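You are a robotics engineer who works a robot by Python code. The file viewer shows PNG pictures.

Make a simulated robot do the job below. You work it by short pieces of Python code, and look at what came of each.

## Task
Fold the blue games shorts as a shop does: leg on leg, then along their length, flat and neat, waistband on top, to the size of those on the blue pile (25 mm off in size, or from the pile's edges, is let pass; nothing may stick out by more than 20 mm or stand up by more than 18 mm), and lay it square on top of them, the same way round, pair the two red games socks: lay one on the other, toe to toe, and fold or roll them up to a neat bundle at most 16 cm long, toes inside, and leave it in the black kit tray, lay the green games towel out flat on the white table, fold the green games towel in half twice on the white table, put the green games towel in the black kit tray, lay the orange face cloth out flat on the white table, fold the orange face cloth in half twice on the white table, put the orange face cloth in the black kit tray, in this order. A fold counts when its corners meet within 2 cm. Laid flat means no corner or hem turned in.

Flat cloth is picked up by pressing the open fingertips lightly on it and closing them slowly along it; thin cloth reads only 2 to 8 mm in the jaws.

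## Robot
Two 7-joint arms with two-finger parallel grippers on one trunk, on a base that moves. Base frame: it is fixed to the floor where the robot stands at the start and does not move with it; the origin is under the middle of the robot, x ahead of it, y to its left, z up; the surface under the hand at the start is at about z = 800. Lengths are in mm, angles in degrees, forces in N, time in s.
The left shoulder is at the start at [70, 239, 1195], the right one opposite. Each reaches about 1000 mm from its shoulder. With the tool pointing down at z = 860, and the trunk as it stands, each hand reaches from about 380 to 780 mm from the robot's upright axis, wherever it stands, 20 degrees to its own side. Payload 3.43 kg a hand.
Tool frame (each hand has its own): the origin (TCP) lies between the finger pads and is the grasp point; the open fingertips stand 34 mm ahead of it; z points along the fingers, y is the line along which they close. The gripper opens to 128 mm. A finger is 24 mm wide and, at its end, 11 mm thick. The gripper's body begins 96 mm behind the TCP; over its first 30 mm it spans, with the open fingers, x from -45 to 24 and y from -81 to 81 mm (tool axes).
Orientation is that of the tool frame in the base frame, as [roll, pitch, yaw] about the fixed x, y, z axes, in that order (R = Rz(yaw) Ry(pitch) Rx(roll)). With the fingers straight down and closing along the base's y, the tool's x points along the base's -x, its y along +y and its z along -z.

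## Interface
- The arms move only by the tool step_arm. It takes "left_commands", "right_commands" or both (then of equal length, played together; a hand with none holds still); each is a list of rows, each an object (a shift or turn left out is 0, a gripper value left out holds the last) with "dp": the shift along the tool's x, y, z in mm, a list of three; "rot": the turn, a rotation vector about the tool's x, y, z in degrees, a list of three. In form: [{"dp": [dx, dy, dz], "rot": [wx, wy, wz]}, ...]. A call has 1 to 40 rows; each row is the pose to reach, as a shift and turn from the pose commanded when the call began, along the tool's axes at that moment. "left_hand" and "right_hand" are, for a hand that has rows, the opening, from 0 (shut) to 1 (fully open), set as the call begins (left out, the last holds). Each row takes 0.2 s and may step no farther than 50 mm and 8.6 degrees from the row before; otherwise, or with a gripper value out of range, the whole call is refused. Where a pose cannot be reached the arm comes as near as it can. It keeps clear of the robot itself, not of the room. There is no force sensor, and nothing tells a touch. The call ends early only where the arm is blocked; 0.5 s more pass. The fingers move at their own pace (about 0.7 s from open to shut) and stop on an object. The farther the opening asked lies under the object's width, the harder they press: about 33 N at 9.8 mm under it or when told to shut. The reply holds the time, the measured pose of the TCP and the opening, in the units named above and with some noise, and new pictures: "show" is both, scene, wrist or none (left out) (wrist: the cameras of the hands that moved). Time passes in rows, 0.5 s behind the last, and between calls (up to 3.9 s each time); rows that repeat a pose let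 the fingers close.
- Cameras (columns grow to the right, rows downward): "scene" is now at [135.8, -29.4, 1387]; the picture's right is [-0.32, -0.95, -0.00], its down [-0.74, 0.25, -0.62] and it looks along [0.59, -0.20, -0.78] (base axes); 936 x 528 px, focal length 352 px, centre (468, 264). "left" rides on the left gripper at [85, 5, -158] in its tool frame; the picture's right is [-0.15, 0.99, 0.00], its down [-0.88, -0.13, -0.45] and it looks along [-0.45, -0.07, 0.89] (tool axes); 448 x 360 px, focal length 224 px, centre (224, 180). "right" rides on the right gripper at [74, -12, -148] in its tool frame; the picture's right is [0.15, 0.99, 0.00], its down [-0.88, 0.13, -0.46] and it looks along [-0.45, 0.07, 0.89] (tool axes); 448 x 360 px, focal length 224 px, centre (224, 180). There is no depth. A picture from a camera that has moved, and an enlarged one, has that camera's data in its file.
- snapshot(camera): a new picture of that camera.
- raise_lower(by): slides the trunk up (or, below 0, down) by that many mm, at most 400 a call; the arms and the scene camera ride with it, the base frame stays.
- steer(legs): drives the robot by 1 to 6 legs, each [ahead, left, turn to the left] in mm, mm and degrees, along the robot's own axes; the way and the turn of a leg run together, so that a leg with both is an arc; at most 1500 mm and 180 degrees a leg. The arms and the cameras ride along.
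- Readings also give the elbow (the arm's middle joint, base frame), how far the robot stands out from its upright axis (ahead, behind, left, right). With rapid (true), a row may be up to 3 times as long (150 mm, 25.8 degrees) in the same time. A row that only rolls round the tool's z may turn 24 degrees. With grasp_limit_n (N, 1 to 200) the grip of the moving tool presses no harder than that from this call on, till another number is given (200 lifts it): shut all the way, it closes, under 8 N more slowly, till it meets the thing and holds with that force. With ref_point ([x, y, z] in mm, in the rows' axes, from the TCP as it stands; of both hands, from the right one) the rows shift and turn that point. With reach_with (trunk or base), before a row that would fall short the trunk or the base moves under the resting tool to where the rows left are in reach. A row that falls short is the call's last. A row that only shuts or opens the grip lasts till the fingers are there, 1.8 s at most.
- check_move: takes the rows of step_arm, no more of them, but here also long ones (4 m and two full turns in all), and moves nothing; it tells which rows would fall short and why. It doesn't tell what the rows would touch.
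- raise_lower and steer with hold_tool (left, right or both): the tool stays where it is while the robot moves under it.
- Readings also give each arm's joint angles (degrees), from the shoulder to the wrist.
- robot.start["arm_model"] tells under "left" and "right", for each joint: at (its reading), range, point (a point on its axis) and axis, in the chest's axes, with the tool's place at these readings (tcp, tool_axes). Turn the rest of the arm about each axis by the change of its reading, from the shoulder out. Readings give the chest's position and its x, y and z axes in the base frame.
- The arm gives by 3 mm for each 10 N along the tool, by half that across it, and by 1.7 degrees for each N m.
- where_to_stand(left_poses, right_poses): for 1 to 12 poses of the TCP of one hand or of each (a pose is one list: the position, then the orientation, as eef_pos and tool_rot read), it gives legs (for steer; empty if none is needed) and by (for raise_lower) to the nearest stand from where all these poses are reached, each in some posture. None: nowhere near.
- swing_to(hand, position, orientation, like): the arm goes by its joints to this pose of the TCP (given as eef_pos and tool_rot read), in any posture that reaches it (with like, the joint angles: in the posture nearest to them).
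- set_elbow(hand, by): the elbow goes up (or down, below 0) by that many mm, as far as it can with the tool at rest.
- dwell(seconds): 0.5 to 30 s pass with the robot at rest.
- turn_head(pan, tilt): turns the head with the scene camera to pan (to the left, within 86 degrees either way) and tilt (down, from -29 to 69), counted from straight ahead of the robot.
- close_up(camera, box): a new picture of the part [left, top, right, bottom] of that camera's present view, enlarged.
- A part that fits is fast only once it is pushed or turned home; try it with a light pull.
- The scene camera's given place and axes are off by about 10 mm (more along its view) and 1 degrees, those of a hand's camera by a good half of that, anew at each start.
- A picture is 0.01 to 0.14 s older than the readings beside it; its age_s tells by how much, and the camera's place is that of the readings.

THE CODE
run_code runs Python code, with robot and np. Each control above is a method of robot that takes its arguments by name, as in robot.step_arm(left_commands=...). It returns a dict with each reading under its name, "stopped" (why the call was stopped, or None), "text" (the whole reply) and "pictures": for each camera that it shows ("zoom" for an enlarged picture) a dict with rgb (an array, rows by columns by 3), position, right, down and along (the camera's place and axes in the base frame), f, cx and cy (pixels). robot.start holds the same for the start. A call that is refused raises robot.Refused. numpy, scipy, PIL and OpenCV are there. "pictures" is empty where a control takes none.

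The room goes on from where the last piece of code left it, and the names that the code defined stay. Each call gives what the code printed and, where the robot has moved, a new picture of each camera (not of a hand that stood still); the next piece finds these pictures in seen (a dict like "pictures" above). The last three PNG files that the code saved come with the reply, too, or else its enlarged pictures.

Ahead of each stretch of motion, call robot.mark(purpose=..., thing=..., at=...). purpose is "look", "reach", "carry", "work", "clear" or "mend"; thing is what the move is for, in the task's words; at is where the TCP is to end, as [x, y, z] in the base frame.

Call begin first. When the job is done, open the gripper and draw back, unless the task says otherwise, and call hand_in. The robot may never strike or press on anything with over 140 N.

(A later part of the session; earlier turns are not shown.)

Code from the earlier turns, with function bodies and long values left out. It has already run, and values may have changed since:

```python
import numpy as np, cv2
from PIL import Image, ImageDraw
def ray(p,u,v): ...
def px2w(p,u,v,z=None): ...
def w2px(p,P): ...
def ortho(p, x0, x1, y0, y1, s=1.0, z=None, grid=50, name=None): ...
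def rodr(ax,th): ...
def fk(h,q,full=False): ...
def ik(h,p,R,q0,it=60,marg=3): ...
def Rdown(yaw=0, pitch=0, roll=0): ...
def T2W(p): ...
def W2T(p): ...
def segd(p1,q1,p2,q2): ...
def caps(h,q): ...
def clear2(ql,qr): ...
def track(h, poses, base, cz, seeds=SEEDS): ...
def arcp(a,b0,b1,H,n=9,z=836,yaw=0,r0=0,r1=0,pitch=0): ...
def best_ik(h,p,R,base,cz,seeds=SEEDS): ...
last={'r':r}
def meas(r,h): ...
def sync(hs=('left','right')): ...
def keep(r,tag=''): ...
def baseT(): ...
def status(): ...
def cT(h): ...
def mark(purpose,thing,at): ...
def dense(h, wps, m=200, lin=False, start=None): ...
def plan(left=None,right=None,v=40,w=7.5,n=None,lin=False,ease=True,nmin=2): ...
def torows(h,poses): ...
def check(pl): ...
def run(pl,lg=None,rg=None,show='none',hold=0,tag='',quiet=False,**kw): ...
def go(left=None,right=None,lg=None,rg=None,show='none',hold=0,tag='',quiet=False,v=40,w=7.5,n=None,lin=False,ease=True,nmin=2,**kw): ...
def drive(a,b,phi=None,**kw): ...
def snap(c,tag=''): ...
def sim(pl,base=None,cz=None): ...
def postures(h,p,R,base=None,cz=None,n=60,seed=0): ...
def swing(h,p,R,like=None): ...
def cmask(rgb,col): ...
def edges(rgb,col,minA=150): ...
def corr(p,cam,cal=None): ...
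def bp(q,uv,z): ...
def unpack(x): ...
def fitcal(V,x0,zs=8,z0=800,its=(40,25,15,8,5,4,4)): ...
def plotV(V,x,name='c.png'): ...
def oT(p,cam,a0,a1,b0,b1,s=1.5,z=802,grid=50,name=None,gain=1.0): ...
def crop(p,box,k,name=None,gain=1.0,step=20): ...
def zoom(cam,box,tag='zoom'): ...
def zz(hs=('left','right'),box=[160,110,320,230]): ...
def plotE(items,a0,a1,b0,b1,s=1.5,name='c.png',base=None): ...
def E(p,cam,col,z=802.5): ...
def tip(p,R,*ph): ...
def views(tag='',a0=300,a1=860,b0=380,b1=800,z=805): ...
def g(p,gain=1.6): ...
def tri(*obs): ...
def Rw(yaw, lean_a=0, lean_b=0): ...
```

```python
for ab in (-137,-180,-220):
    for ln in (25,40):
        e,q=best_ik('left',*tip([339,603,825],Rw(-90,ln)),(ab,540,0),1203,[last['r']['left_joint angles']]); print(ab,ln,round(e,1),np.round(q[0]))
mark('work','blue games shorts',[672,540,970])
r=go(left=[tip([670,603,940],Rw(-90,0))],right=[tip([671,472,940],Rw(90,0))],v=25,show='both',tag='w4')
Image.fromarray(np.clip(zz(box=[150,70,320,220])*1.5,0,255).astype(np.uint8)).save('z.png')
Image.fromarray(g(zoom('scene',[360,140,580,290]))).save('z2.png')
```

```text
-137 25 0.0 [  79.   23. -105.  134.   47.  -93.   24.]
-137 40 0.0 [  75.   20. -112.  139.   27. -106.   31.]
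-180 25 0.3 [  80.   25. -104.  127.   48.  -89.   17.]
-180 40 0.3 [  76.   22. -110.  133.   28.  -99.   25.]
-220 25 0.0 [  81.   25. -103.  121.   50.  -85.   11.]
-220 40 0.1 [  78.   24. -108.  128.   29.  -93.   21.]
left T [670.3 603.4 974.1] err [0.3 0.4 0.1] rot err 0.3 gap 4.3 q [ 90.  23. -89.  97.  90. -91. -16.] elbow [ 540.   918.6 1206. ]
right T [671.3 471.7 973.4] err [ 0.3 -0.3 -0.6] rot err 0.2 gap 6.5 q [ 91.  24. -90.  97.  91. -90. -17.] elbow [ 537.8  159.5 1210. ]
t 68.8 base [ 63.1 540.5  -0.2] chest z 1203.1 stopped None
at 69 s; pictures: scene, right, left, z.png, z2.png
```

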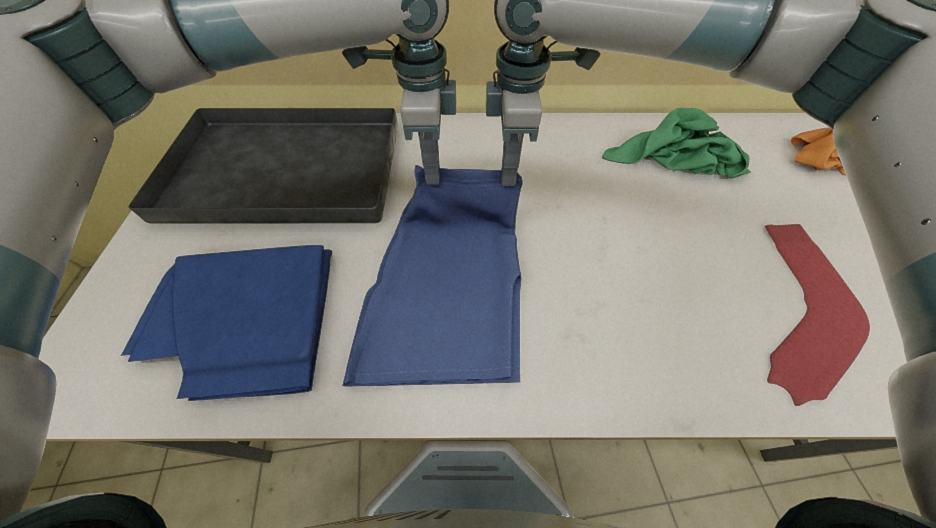

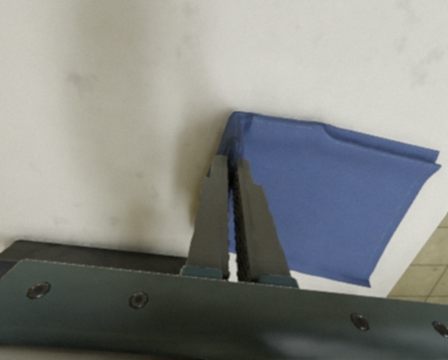

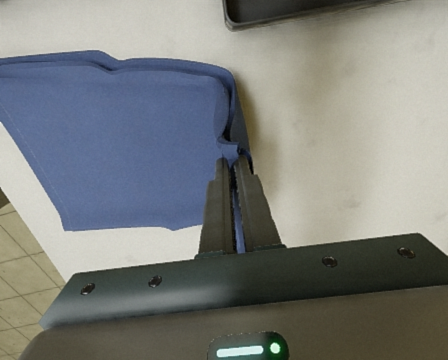

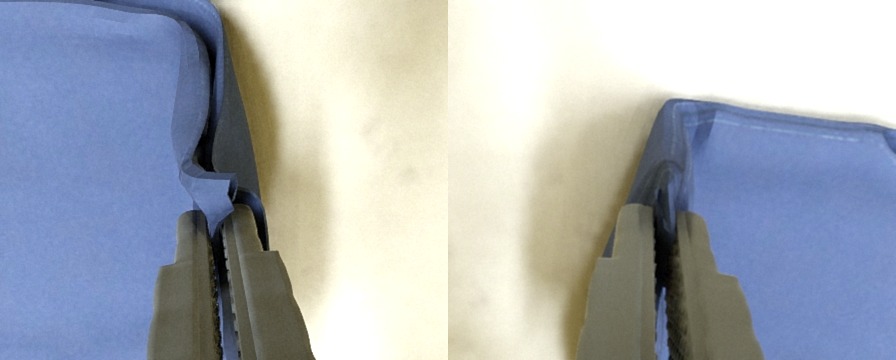

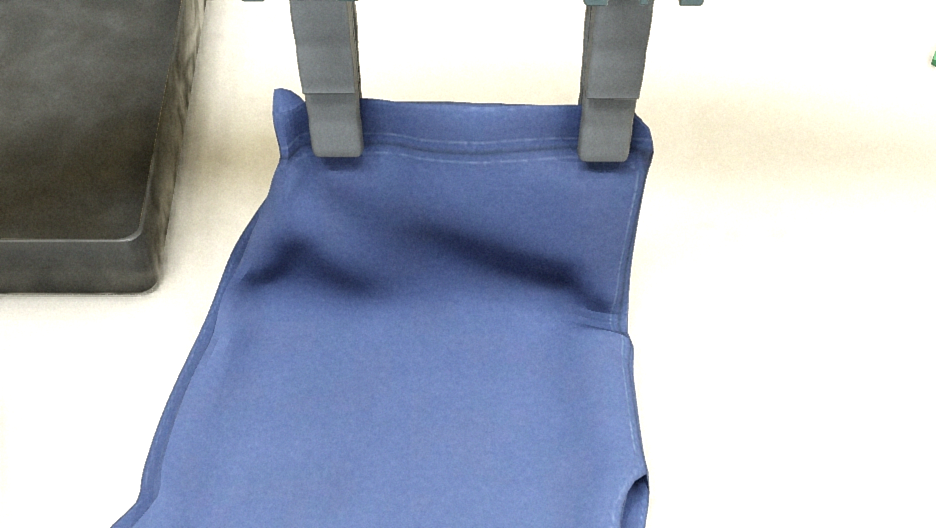

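```python
mark('work','blue games shorts',[470,540,974])
r=drive(-137,540.5,0)
oT(r['pictures']['scene'],'scene',270,700,400,800,s=2,z=805,gain=1.7,name='o.png');
```

```text
left T [467.5 605.6 973.7] err [0. 0. 0.] rot err 0.0 gap 4.3 q [ 90.  23. -89.  97.  90. -91. -16.] elbow [ 335.5  920.2 1206. ]
right T [469.1 473.8 973.1] err [0. 0. 0.] rot err 0.0 gap 6.5 q [ 91.  24. -90.  97.  91. -90. -17.] elbow [ 335.5  161.  1210. ]
t 71.1 base [-139.1  543.4   -0.2] chest z 1203.1 stopped None
at 71 s; pictures: scene, right, left, o.png
```

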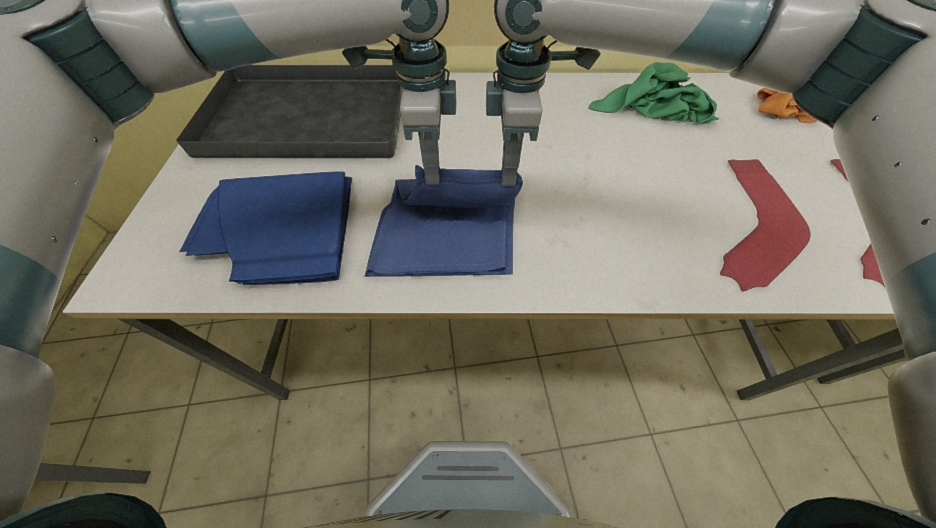

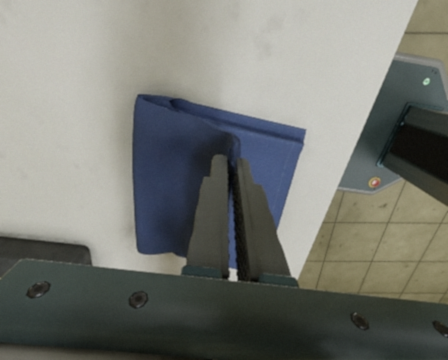

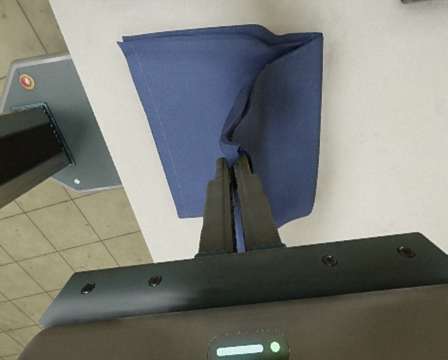

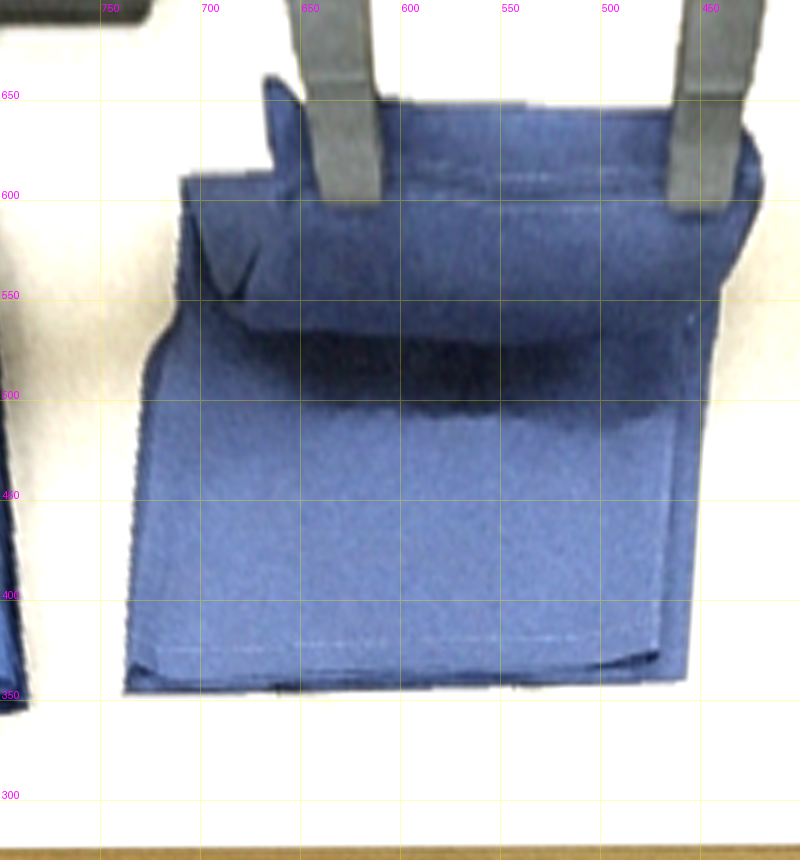

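```python
pl=plan(left=[tip([400,598,880],Rw(-90,18),0.52),tip([348,593,830],Rw(-90,35),1)],right=[tip([402,467,880],Rw(90,18),0.52),tip([351,462,830],Rw(90,35),1)],v=22,w=5)
sim(pl); c=check(pl)
if 'short' not in c['text']:
    mark('work','blue games shorts',[330,528,858])
    r=run(pl,show='both',tag='w5')
    oT(r['pictures']['scene'],'scene',270,700,400,800,s=2,z=812,gain=1.7,name='o.png')
    a=oT(r['pictures']['left'],'left',270,700,400,800,s=1.6,z=812,gain=1.7); b=oT(r['pictures']['right'],'right',270,700,400,800,s=1.6,z=812,gain=1.7)
    Image.fromarray(np.hstack([a,b])).save('ol.png')
```

```text
left ik err 0.2 q end [  78.   19. -109.  135.   35. -100.   29.]
right ik err 0.2 q end [  78.   25. -109.  138.   33.  -98.   26.]
clear [ 26.9 130.1]
every row is in reach
left T [328.3 592.9 857.6] err [-0.2 -0.1 -0.3] rot err 0.1 gap 4.3 q [  77.   20. -108.  136.   35. -102.   29.] elbow [ 330.   895.8 1101. ]
right T [331.  462.1 858.3] err [-0.5  0.1  0.4] rot err 0.3 gap 6.5 q [  78.   24. -109.  139.   34. -100.   27.] elbow [ 321.3  153.6 1107. ]
t 74.6 base [-139.   543.4   -0.2] chest z 1203.3 stopped None
at 75 s; pictures: scene, right, left, o.png, ol.png
```

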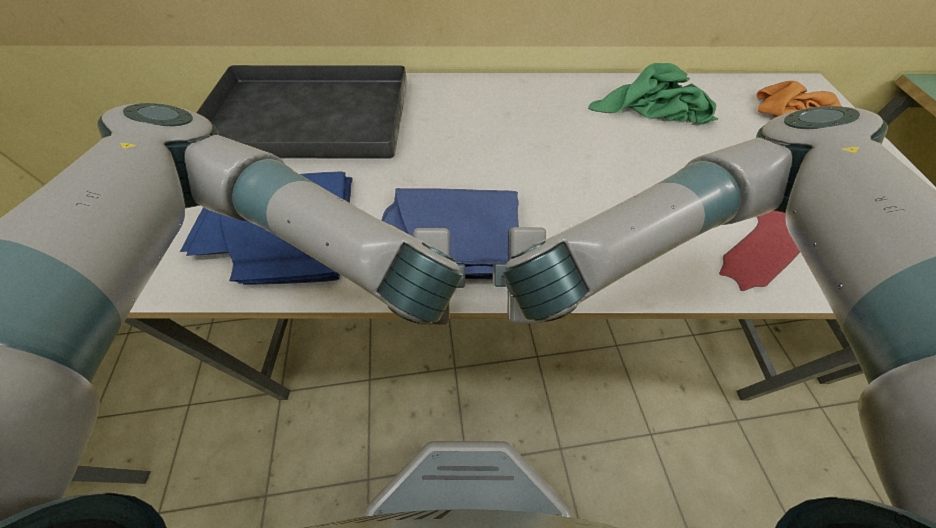

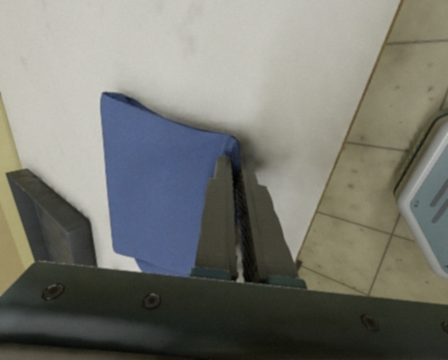

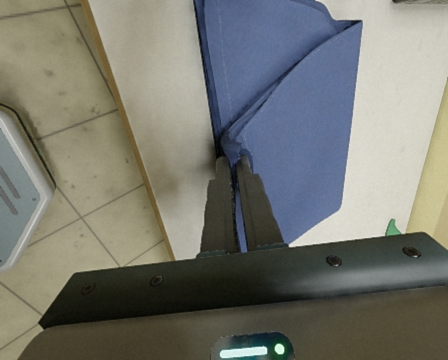

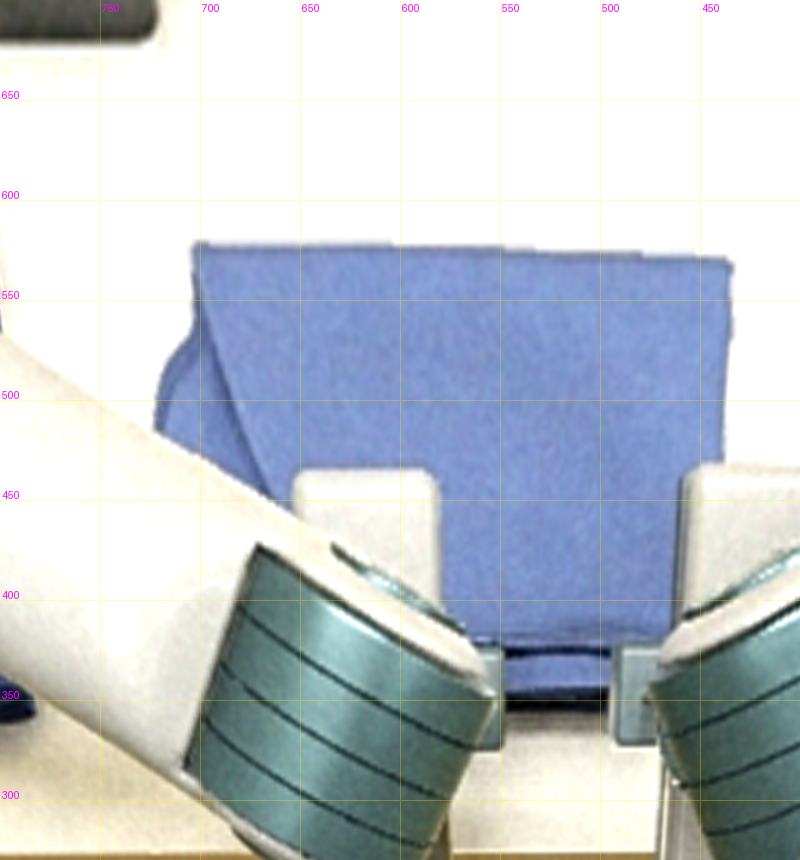

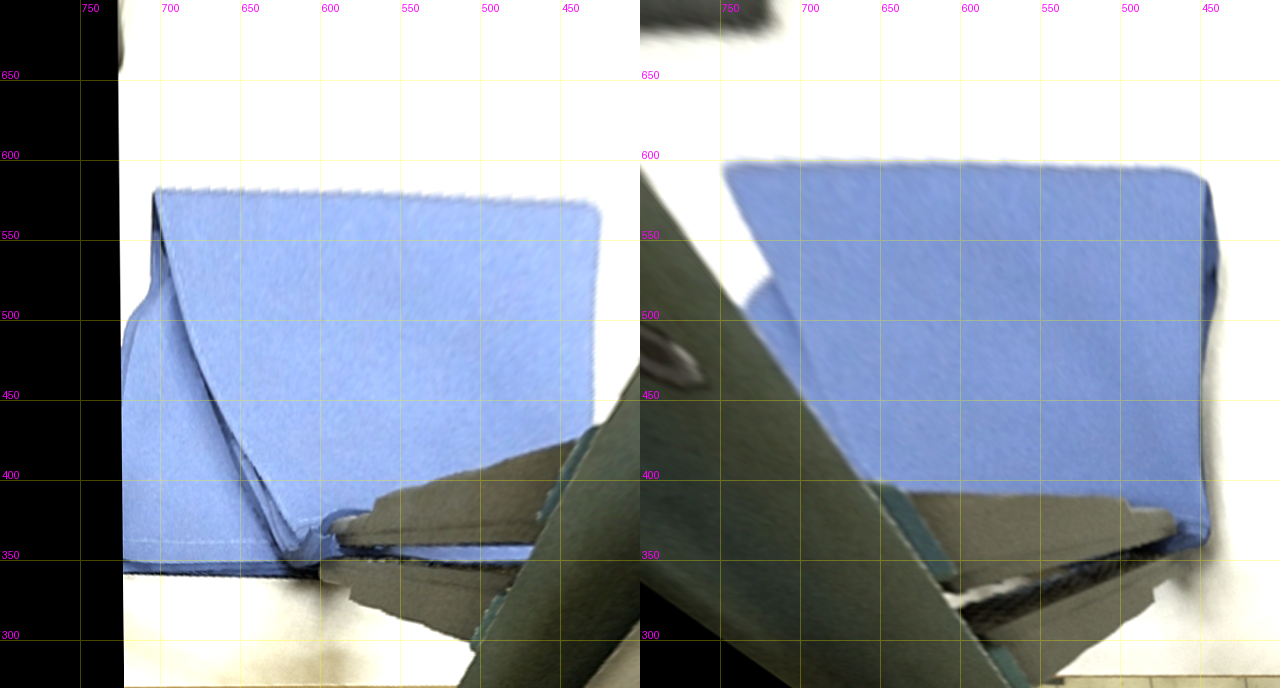

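```python
mark('work','blue games shorts',[312,528,852])
r=go(left=[tip([329,592,825],Rw(-90,38))],right=[tip([333,461,825],Rw(90,38))],n=2,show='both',tag='w6')
a=oT(r['pictures']['left'],'left',270,700,400,800,s=1.6,z=803,gain=1.7); b=oT(r['pictures']['scene'],'scene',270,700,400,800,s=1.6,z=803,gain=1.7)
Image.fromarray(np.hstack([a,b])).save('ol.png')
pl=plan(left=[tip([328,592,826],Rw(-90,38),0.3),tip([303,594,848],Rw(-90,32),0.6),tip([315,625,915],Rw(-90,15),1)],right=[tip([332,461,826],Rw(90,38),0.3),tip([307,459,848],Rw(90,32),0.6),tip([318,430,915],Rw(90,15),1)],n=10,ease=False)
c=check(pl)
if 'short' not in c['text']:
    mark('clear','blue games shorts',[310,528,948])
    r=run(pl,lg=38,rg=38,show='both',tag='w7')
    oT(r['pictures']['scene'],'scene',270,700,400,800,s=2,z=812,gain=1.7,name='o.png')
```

```text
left T [308.5 592.7 851.6] err [ 0.4  0.7 -0.2] rot err 0.1 gap 4.3 q [  75.   17. -111.  139.   30. -106.   32.] elbow [ 330.2  880.6 1086. ]
right T [312.  461.7 852.4] err [-0.1  0.7  0.6] rot err 0.3 gap 6.5 q [  75.   23. -112.  141.   27. -105.   30.] elbow [ 320.5  165.3 1088. ]
t 75.5 base [-139.   543.4   -0.2] chest z 1203.6 stopped None
right hand would fall short: row 6 (row 6: joint 4 at its end (1 is at the shoulder); short by 7.0 mm and 1.0 degrees; another posture of the arm reaches the last pose; with reach_with the robot looks for a place from which the rows are in reach)
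at 75 s; pictures: scene, right, left, ol.png
```

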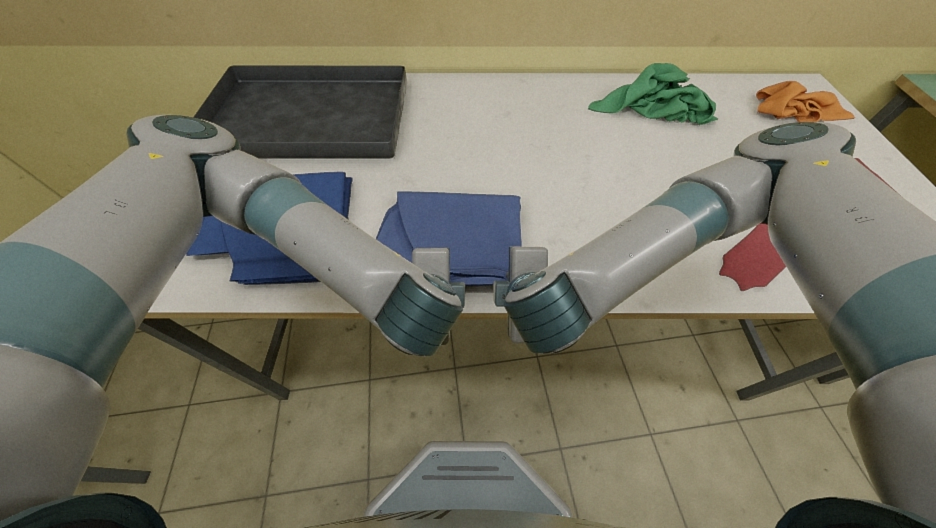

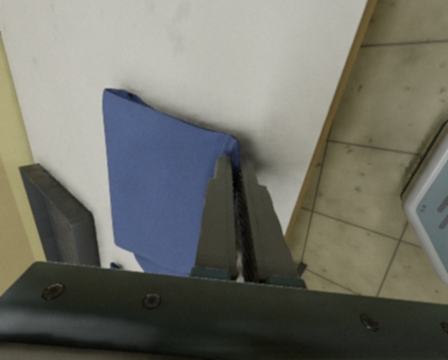

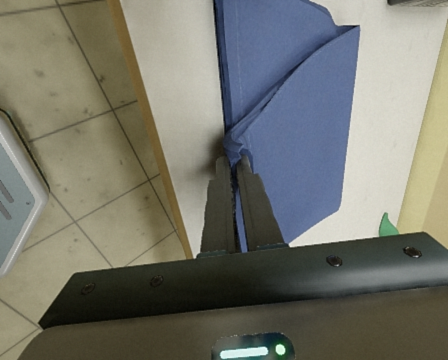

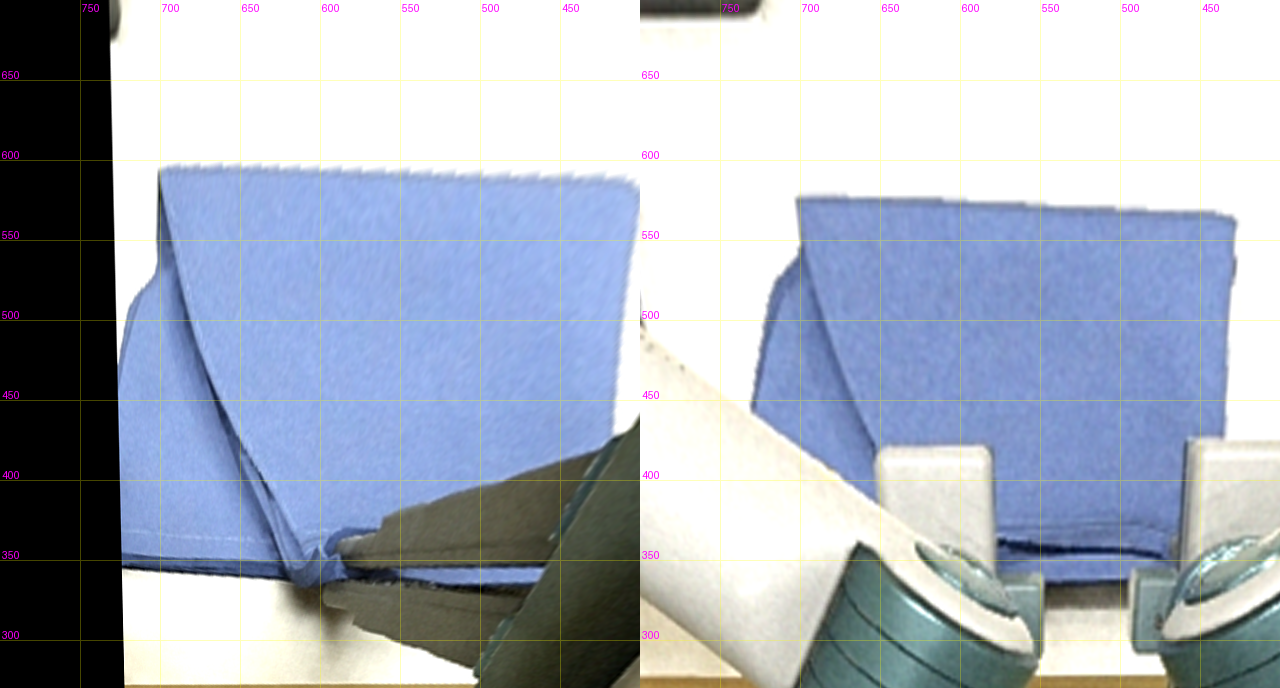

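```python
pl=plan(left=[tip([328,592,826],Rw(-90,37),0.3),tip([303,594,850],Rw(-90,24),0.6),tip([330,640,925],Rw(-90,5),1)],right=[tip([332,461,826],Rw(90,37),0.3),tip([307,461,850],Rw(90,24),0.6),tip([333,425,925],Rw(90,5),1)],n=10,ease=False)
c=check(pl)
if 'short' not in c['text']:
    mark('clear','blue games shorts',[330,530,958])
    r=run(pl,lg=38,rg=38,show='both',tag='w7')
    a=oT(r['pictures']['left'],'left',250,650,400,800,s=1.6,z=812,gain=1.7); b=oT(r['pictures']['right'],'right',250,650,400,800,s=1.6,z=812,gain=1.7)
    Image.fromarray(np.hstack([a,b])).save('ol.png')
    Image.fromarray(g(zoom('scene',[350,170,560,320]))).save('z.png')
```

```text
every row is in reach
left T [326.5 640.4 959. ] err [-0.6  0.4  0.1] rot err 0.1 gap 38.3 q [ 87.  32. -88. 129.  83. -92.   7.] elbow [ 309.4  978.6 1187. ]
right T [329.3 426.  959.8] err [-0.8  1.   0.9] rot err 0.2 gap 38.6 q [ 88.  34. -90. 130.  83. -90.   5.] elbow [ 301.9   86.8 1198. ]
t 78.0 base [-139.   543.4   -0.2] chest z 1207.8 stopped None
at 78 s; pictures: scene, right, left, ol.png, z.png
```

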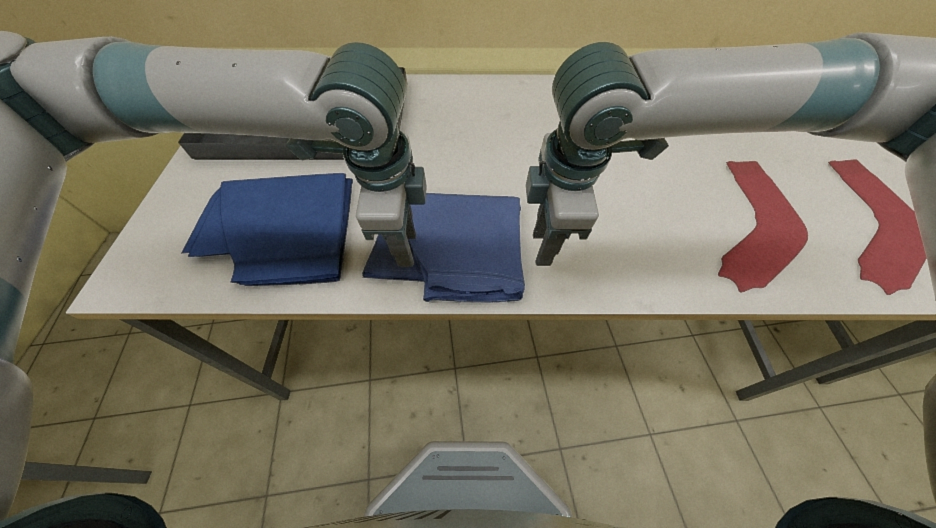

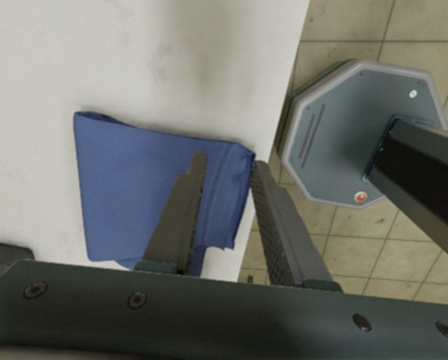

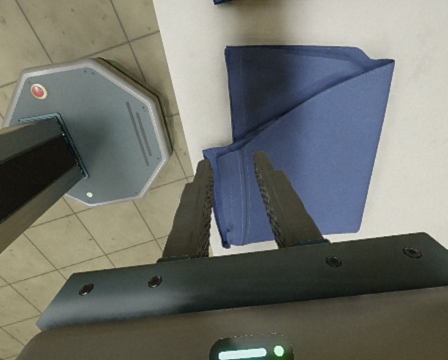

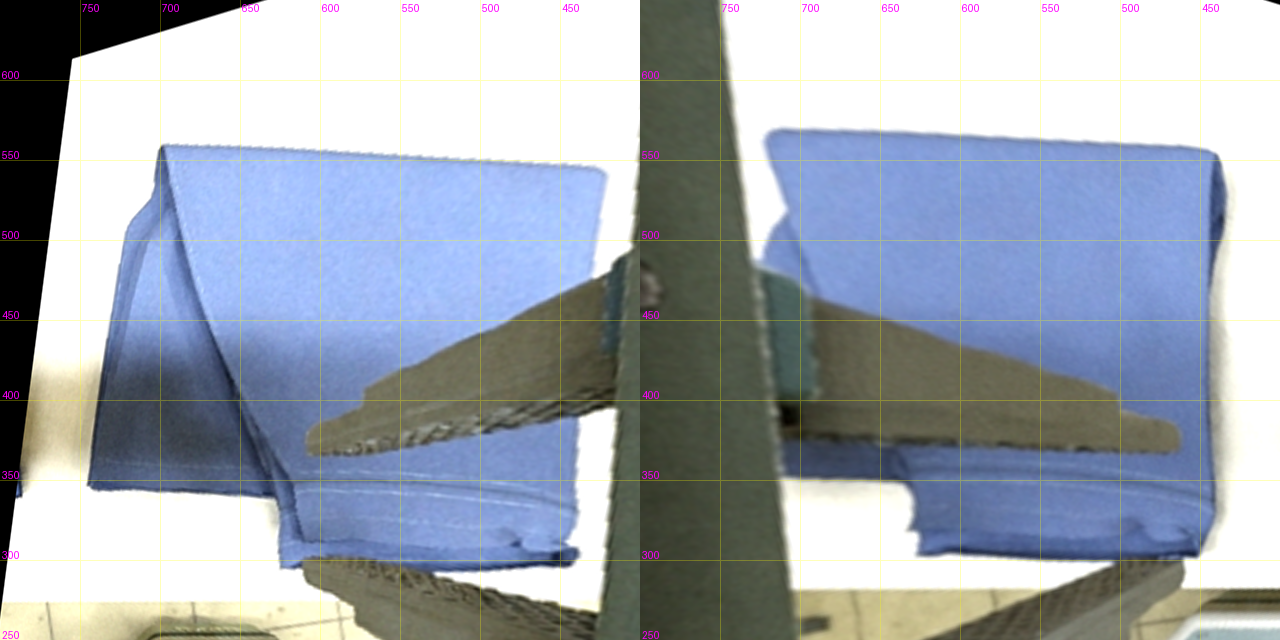

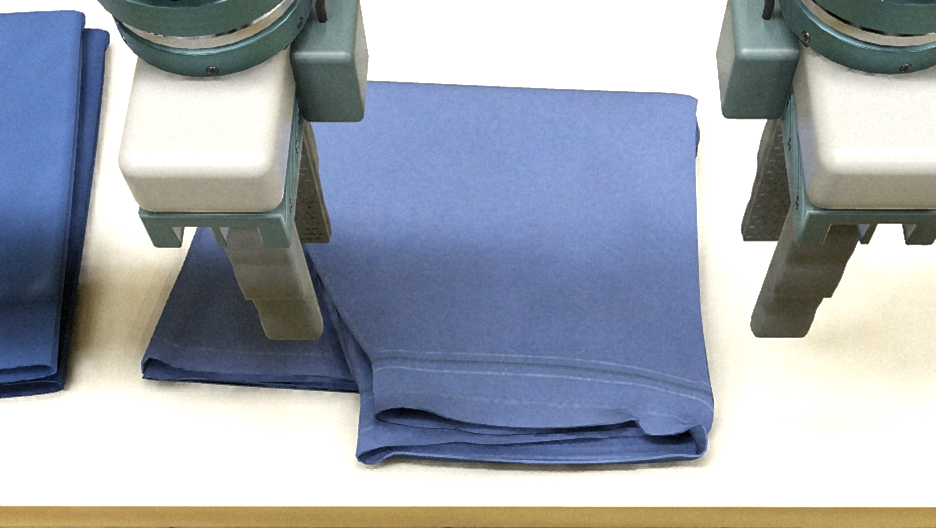

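```python
ZS=zoom('scene',[350,170,560,320]); ZL=zoom('left',[190,30,410,260]); ZR=zoom('right',[60,90,280,280])
a=crop(ZL,(0,0,448,360),2,gain=1.7,step=40); b=crop(ZR,(0,0,448,360),2,gain=1.9,step=40)
Image.fromarray(np.hstack([a,b])).save('z.png')
crop(ZS,(100,40,760,500),2,'z2.png',1.7,40);
```

```text
at 78 s; pictures: z.png, z2.png
```

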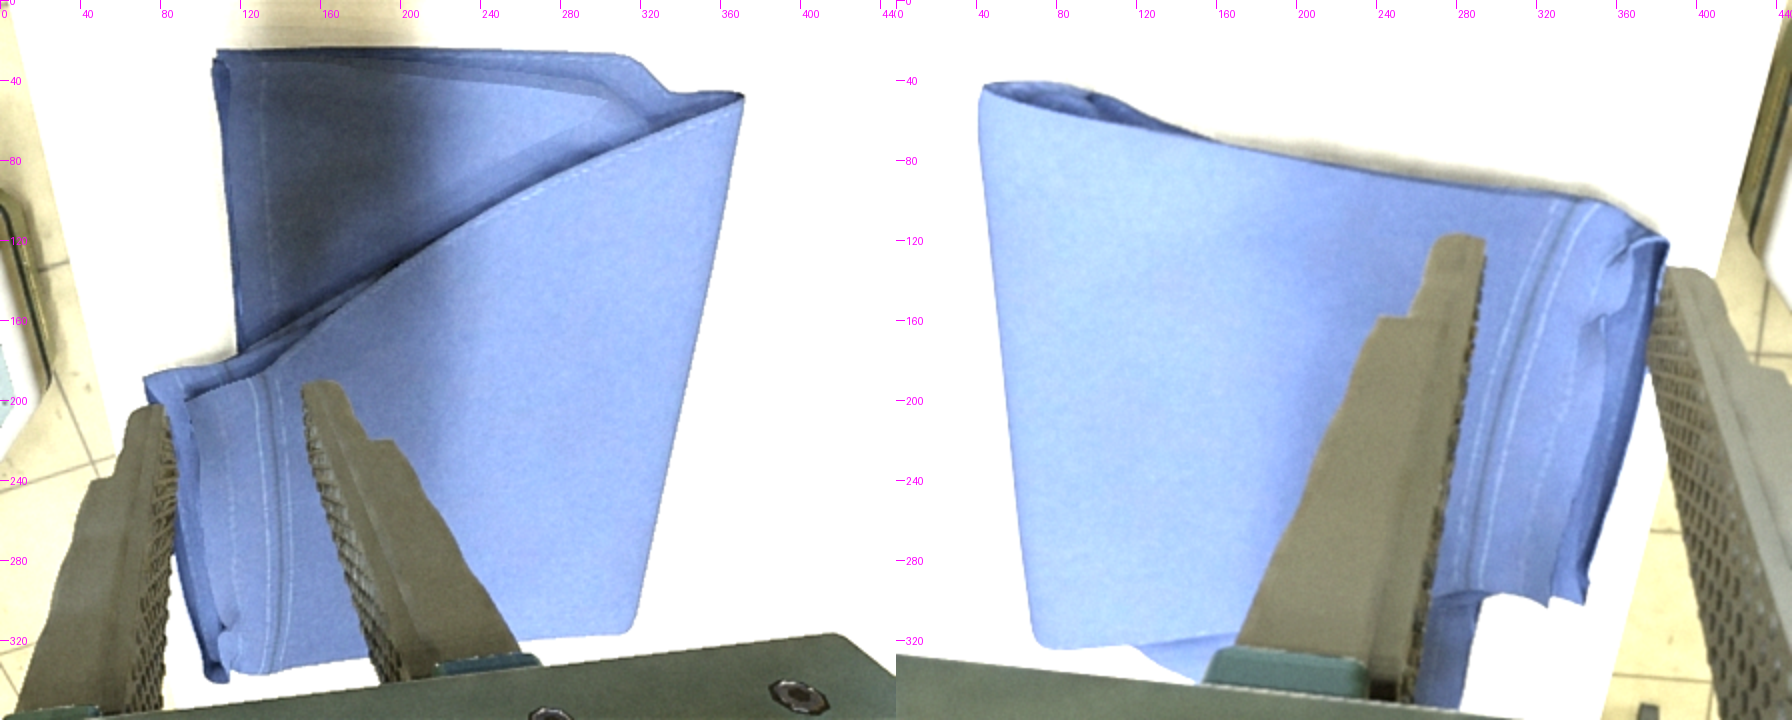

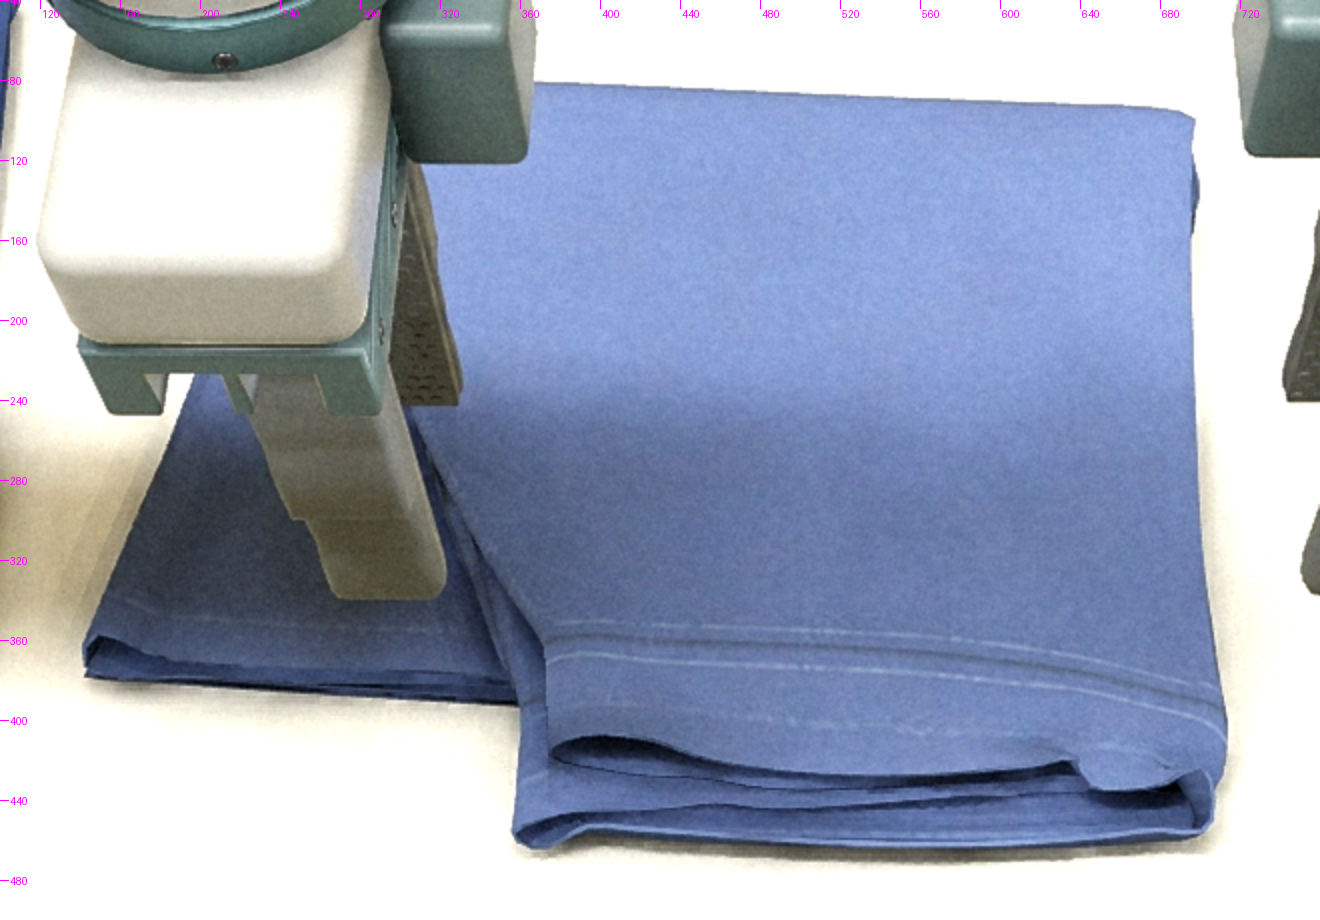

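```python
S,Lc,Rc='scene','left','right'
print('top ply waist L',tri((ZS,S,(376,416)),(ZL,Lc,(93,199)),(ZR,Rc,(326,303))))
print('low ply waist L',tri((ZS,S,(356,456)),(ZL,Lc,(72,188)),(ZR,Rc,(344,301))))
print('notch',tri((ZS,S,(635,421)),(ZL,Lc,(109,315)),(ZR,Rc,(353,158))))
print('seam L',tri((ZS,S,(372,361)),(ZL,Lc,(131,187)),(ZR,Rc,(287,295))))
print('hem low corner',tri((ZS,S,(142,378)),(ZL,Lc,(108,25))))
print('hem top corner',tri((ZS,S,(150,357)),(ZL,Lc,(112,30))))
print('far R',tri((ZS,S,(694,98)),(ZL,Lc,(315,314)),(ZR,Rc,(42,48))))
print('far L',tri((ZL,Lc,(372,48)),(ZR,Rc,(70,322))))
print('seam R',tri((ZS,S,(712,400)),(ZR,Rc,(347,101))))
```

```text
top ply waist L (array([315.3, 614.5, 828.9]), np.float64(3.538380915129184))
low ply waist L (array([299.1, 623.7, 814.5]), np.float64(3.7074354541787833))
notch (array([314.7, 480.4, 821.7]), np.float64(7.05750299757646))
seam L (array([350.2, 618.3, 824.9]), np.float64(3.397614935573589))
hem low corner (array([347.8, 743.3, 809.5]), np.float64(2.42519808187145))
hem top corner (array([349.3, 736.9, 827. ]), np.float64(4.388984972084303))
far R (array([536.9, 435.5, 829.4]), np.float64(4.275966302002806))
far L (array([551.3, 699.5, 827.9]), np.float64(3.2259330394008714))
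seam R (array([330.8, 438.4, 821.5]), np.float64(1.056155677983165))
at 78 s; pictures: none, as the robot has not moved
```

```python
pl=plan(left=[tip([520,663,875],Rw(-93,-3),0.7),tip([543,665,835],Rw(-93,-5),0.88),tip([543,665,801.5],Rw(-93,-5),1)],right=[tip([510,460,875],Rw(87,-3),0.7),tip([533,465,835],Rw(87,-5),0.88),tip([533,465,801.5],Rw(87,-5),1)],v=38)
c=check(pl)
if 'short' not in c['text']:
    mark('reach','blue games shorts',[540,565,835])
    r=run(pl,lg=60,rg=60,show='both',tag='f0')
    Image.fromarray(np.clip(zz(box=[150,80,320,220])*1.5,0,255).astype(np.uint8)).save('z.png')
```

```text
every row is in reach
left T [546.  665.8 839.1] err [0.1 0.8 3.7] rot err 0.3 gap 60.2 q [ 78.  22. -90.  73.  85. -86. -42.] elbow [ 331.   908.3 1124. ]
right T [536.  466.  840.8] err [-0.   1.   5.4] rot err 0.2 gap 60.5 q [ 79.  17. -92.  73.  86. -85. -31.] elbow [ 341.1  207.3 1129. ]
t 80.6 base [-139.   543.4   -0.2] chest z 1207.5 stopped None
at 81 s; pictures: scene, right, left, z.png
```

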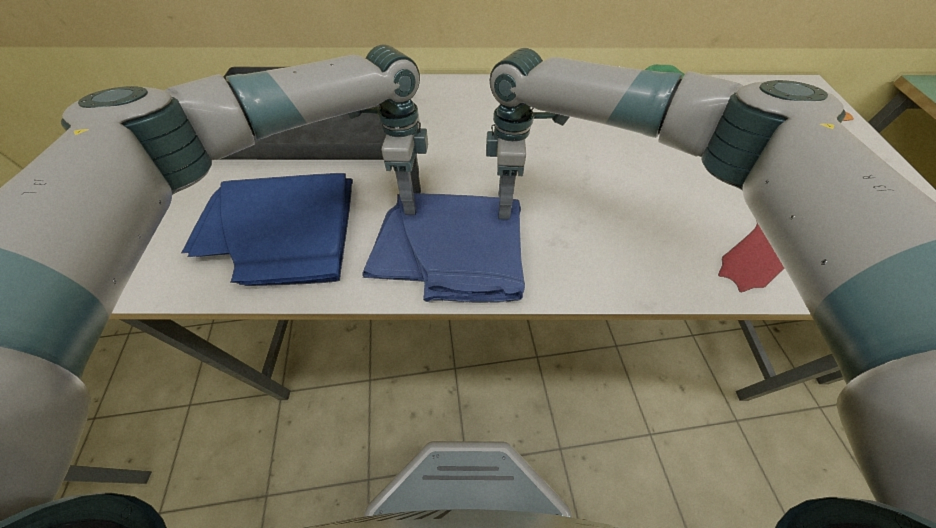

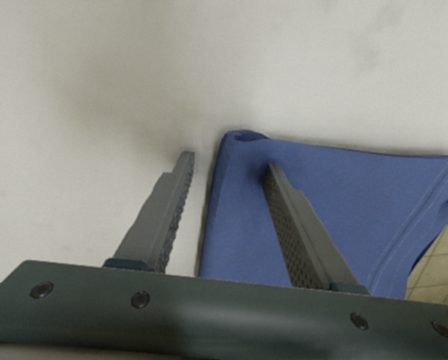

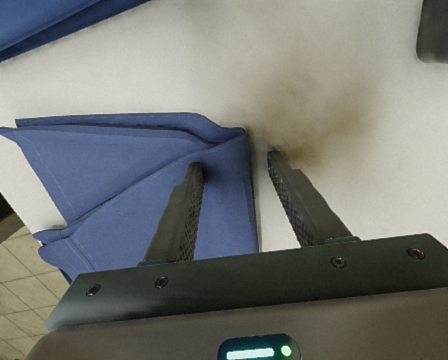

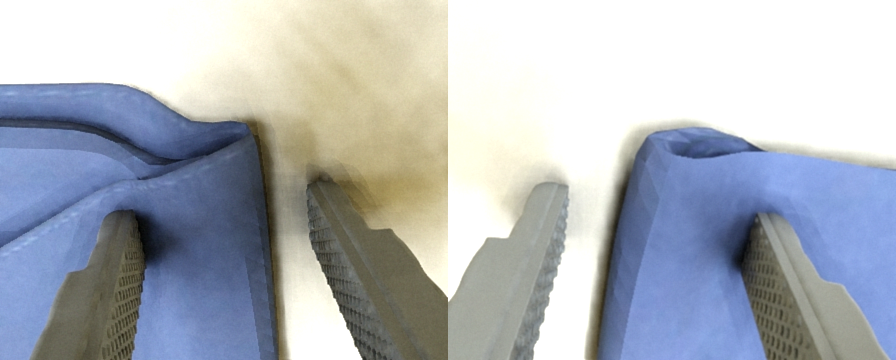

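```python
mark('work','blue games shorts',[540,565,836])
r=go(left=[tip([543,665,802.5],Rw(-93,-6))],right=[tip([533,465,803.5],Rw(87,-6))],n=1,lg=34,rg=34,quiet=True)
r=go(left=[tip([543,665,804],Rw(-93,-6))],right=[tip([533,465,805],Rw(87,-6))],n=1,hold=4,lg=0,rg=0,show='both',tag='f1')
Image.fromarray(np.clip(zz(box=[150,80,320,220])*1.5,0,255).astype(np.uint8)).save('z.png')
Image.fromarray(g(zoom('scene',[350,160,560,310]))).save('z2.png')
```

```text
left T [547.1 664.3 842.4] err [ 0.6 -0.7  4.6] rot err 0.4 gap 12.4 q [ 78.  21. -90.  72.  85. -86. -42.] elbow [ 332.6  904.7 1125. ]
right T [537.  466.5 845.1] err [0.5 1.5 6.3] rot err 0.4 gap 13.5 q [ 80.  17. -92.  71.  86. -86. -32.] elbow [ 342.6  211.3 1130. ]
t 83.3 base [-139.1  543.4   -0.2] chest z 1207.1 stopped None
at 83 s; pictures: scene, right, left, z.png, z2.png
```

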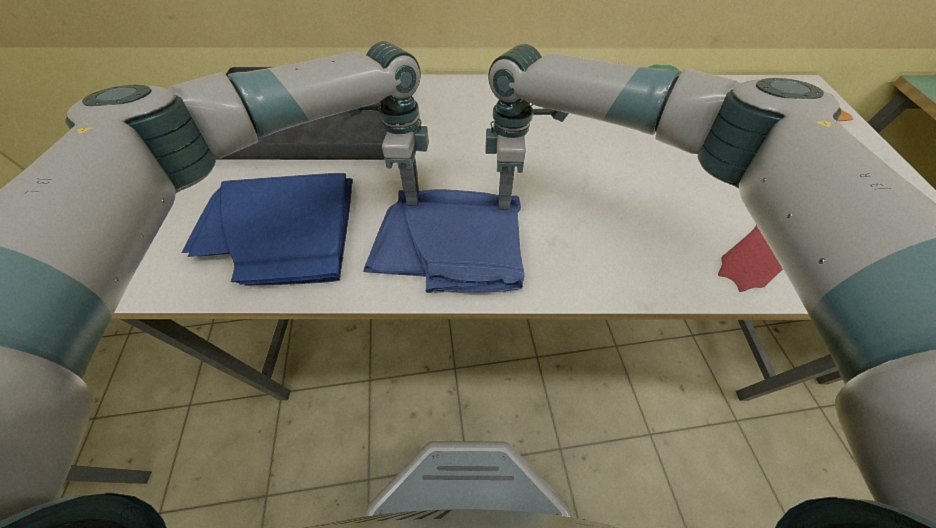

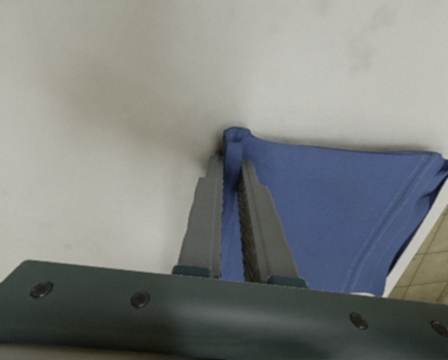

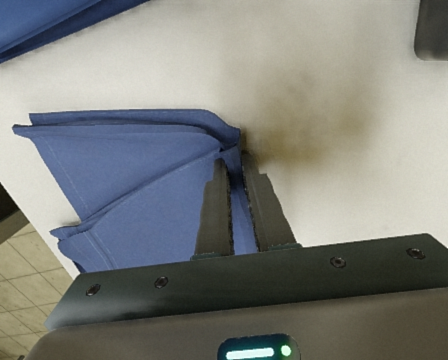

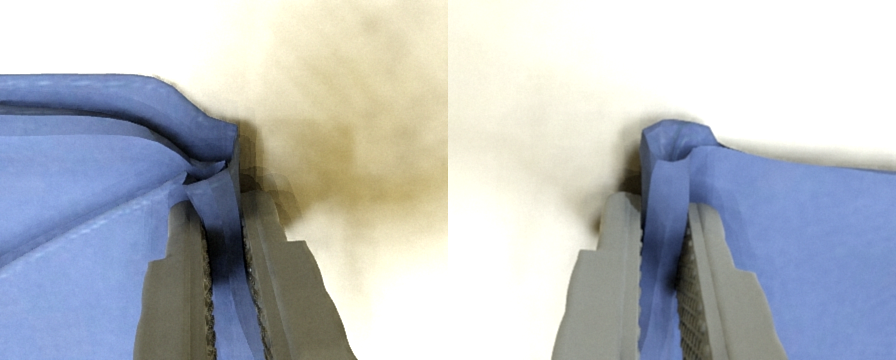

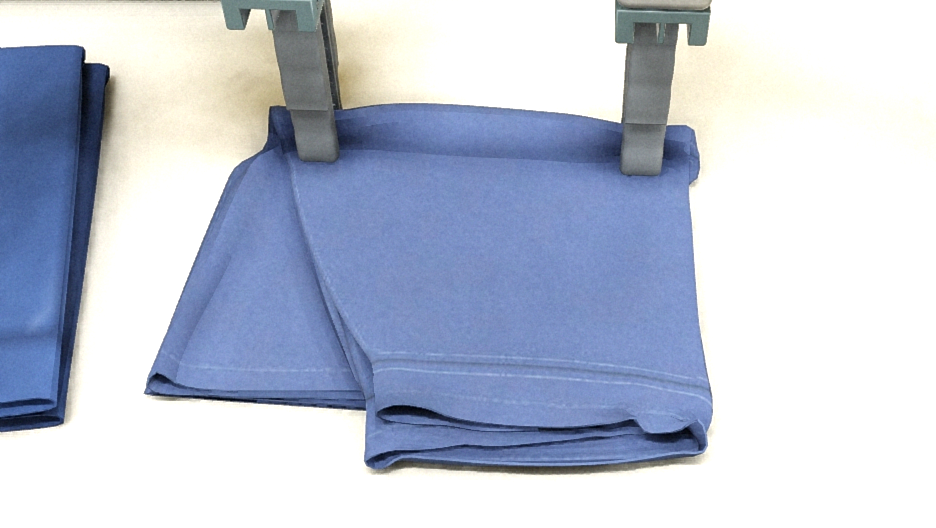

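```python
pl=plan(left=[tip([520,665,850],Rw(-93,-8),0.22),tip([415,662,1055],Rw(-93,-8),1)],right=[tip([510,465,850],Rw(87,-8),0.22),tip([405,462,1055],Rw(87,-8),1)],v=26)
c=check(pl)
if 'short' not in c['text']:
    mark('carry','blue games shorts',[415,562,1090])
    r=run(pl,lg=0,rg=0,show='both',tag='f2')
    Image.fromarray(g(zoom('scene',[320,80,640,320]))).save('z2.png')
```

```text
every row is in reach
left T [ 420.   662.8 1088.1] err [ 0.3  0.8 -0.6] rot err 0.1 gap 11.9 q [  99.   30.  -85.  101.  107. -100.  -20.] elbow [ 310.7  968.3 1273. ]
right T [ 409.7  462.7 1088. ] err [-0.1  0.7 -0.7] rot err 0.3 gap 12.2 q [  98.   25.  -82.  101.  106. -101.   -9.] elbow [ 326.9  148.4 1266. ]
t 86.8 base [-139.   543.4   -0.2] chest z 1207.3 stopped None
at 87 s; pictures: scene, right, left, z2.png
```

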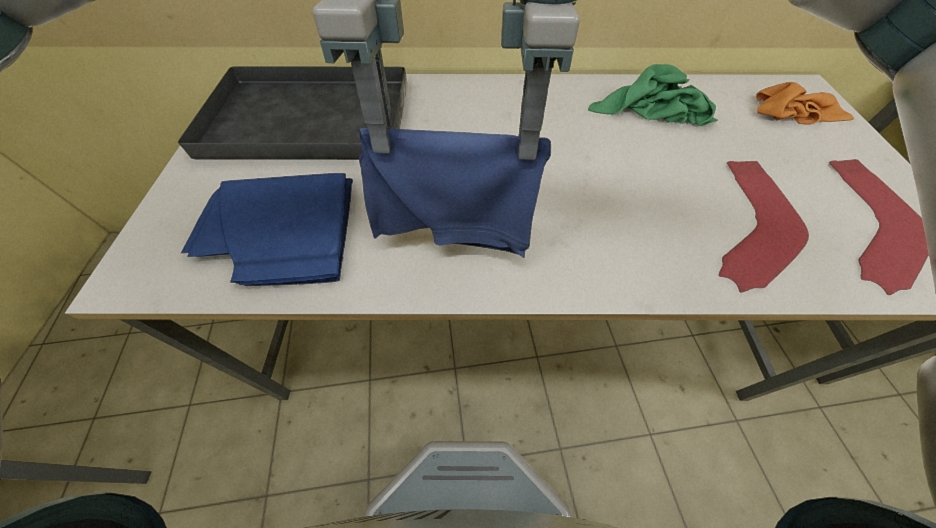

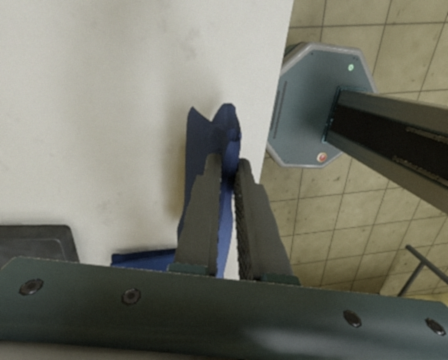

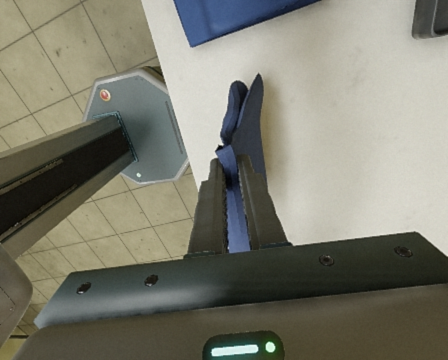

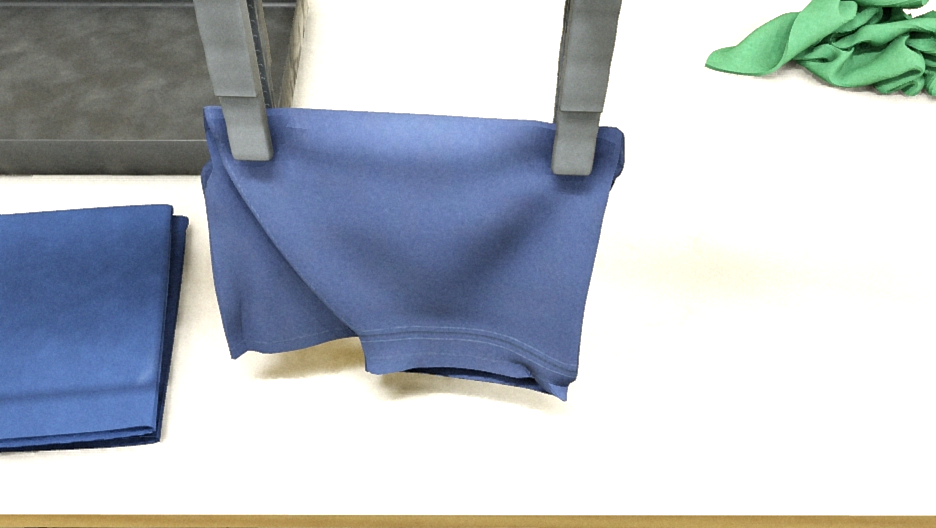

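```python
PO=np.array([349.,788.]); pa=np.array([np.cos(np.radians(6)),np.sin(np.radians(6))]); pb=np.array([-pa[1],pa[0]])
def PF(x,y,z): return np.r_[PO+x*pa+y*pb,z]
def toPF(P): d=np.asarray(P)[...,:2]-PO; return np.stack([d@pa,d@pb],-1)
pl=plan(left=[tip([252,662,1060],Rw(-93,-10))],right=[tip([242,462,1060],Rw(87,-10))],v=30)
c=check(pl)
if 'short' not in c['text']:
    mark('carry','blue games shorts',PF(0,132,1094))
    r=run(pl,tag='f3')
    b=PF(-398,132,0)-np.r_[40*pb,0]*0
    r=drive(-56,838,8.8)
    for h in('left','right'): p,R=cT(h); print(h,toPF(p+34*R[:,2]))
```

```text
every row is in reach
left T [ 258.   662.9 1092.8] err [ 0.1  0.9 -0.7] rot err 0.3 gap 11.9 q [102.  35. -82. 128. 116. -94.   3.] elbow [ 290.1  999.6 1287. ]
right T [ 247.7  462.4 1093.1] err [-0.2  0.4 -0.4] rot err 0.3 gap 12.2 q [100.  28. -80. 128. 116. -94.  15.] elbow [ 315.3  127.9 1281. ]
t 92.5 base [-139.   543.4   -0.2] chest z 1207.6 stopped None
left T [ 314.5 1018.7 1092.4] err [0. 0. 0.] rot err 0.0 gap 11.9 q [102.  35. -82. 128. 116. -94.   3.] elbow [ 292.4 1354.5 1287. ]
right T [ 337.   819.8 1093.1] err [0. 0. 0.] rot err 0.0 gap 11.9 q [100.  28. -80. 127. 116. -94.  15.] elbow [ 457.9  499.6 1281. ]
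t 95.1 base [-58.9 828.7   9.2] chest z 1207.6 stopped None
left [-16.  232.6]
right [-14.5  32.6]
at 95 s; pictures: scene, right, left
```

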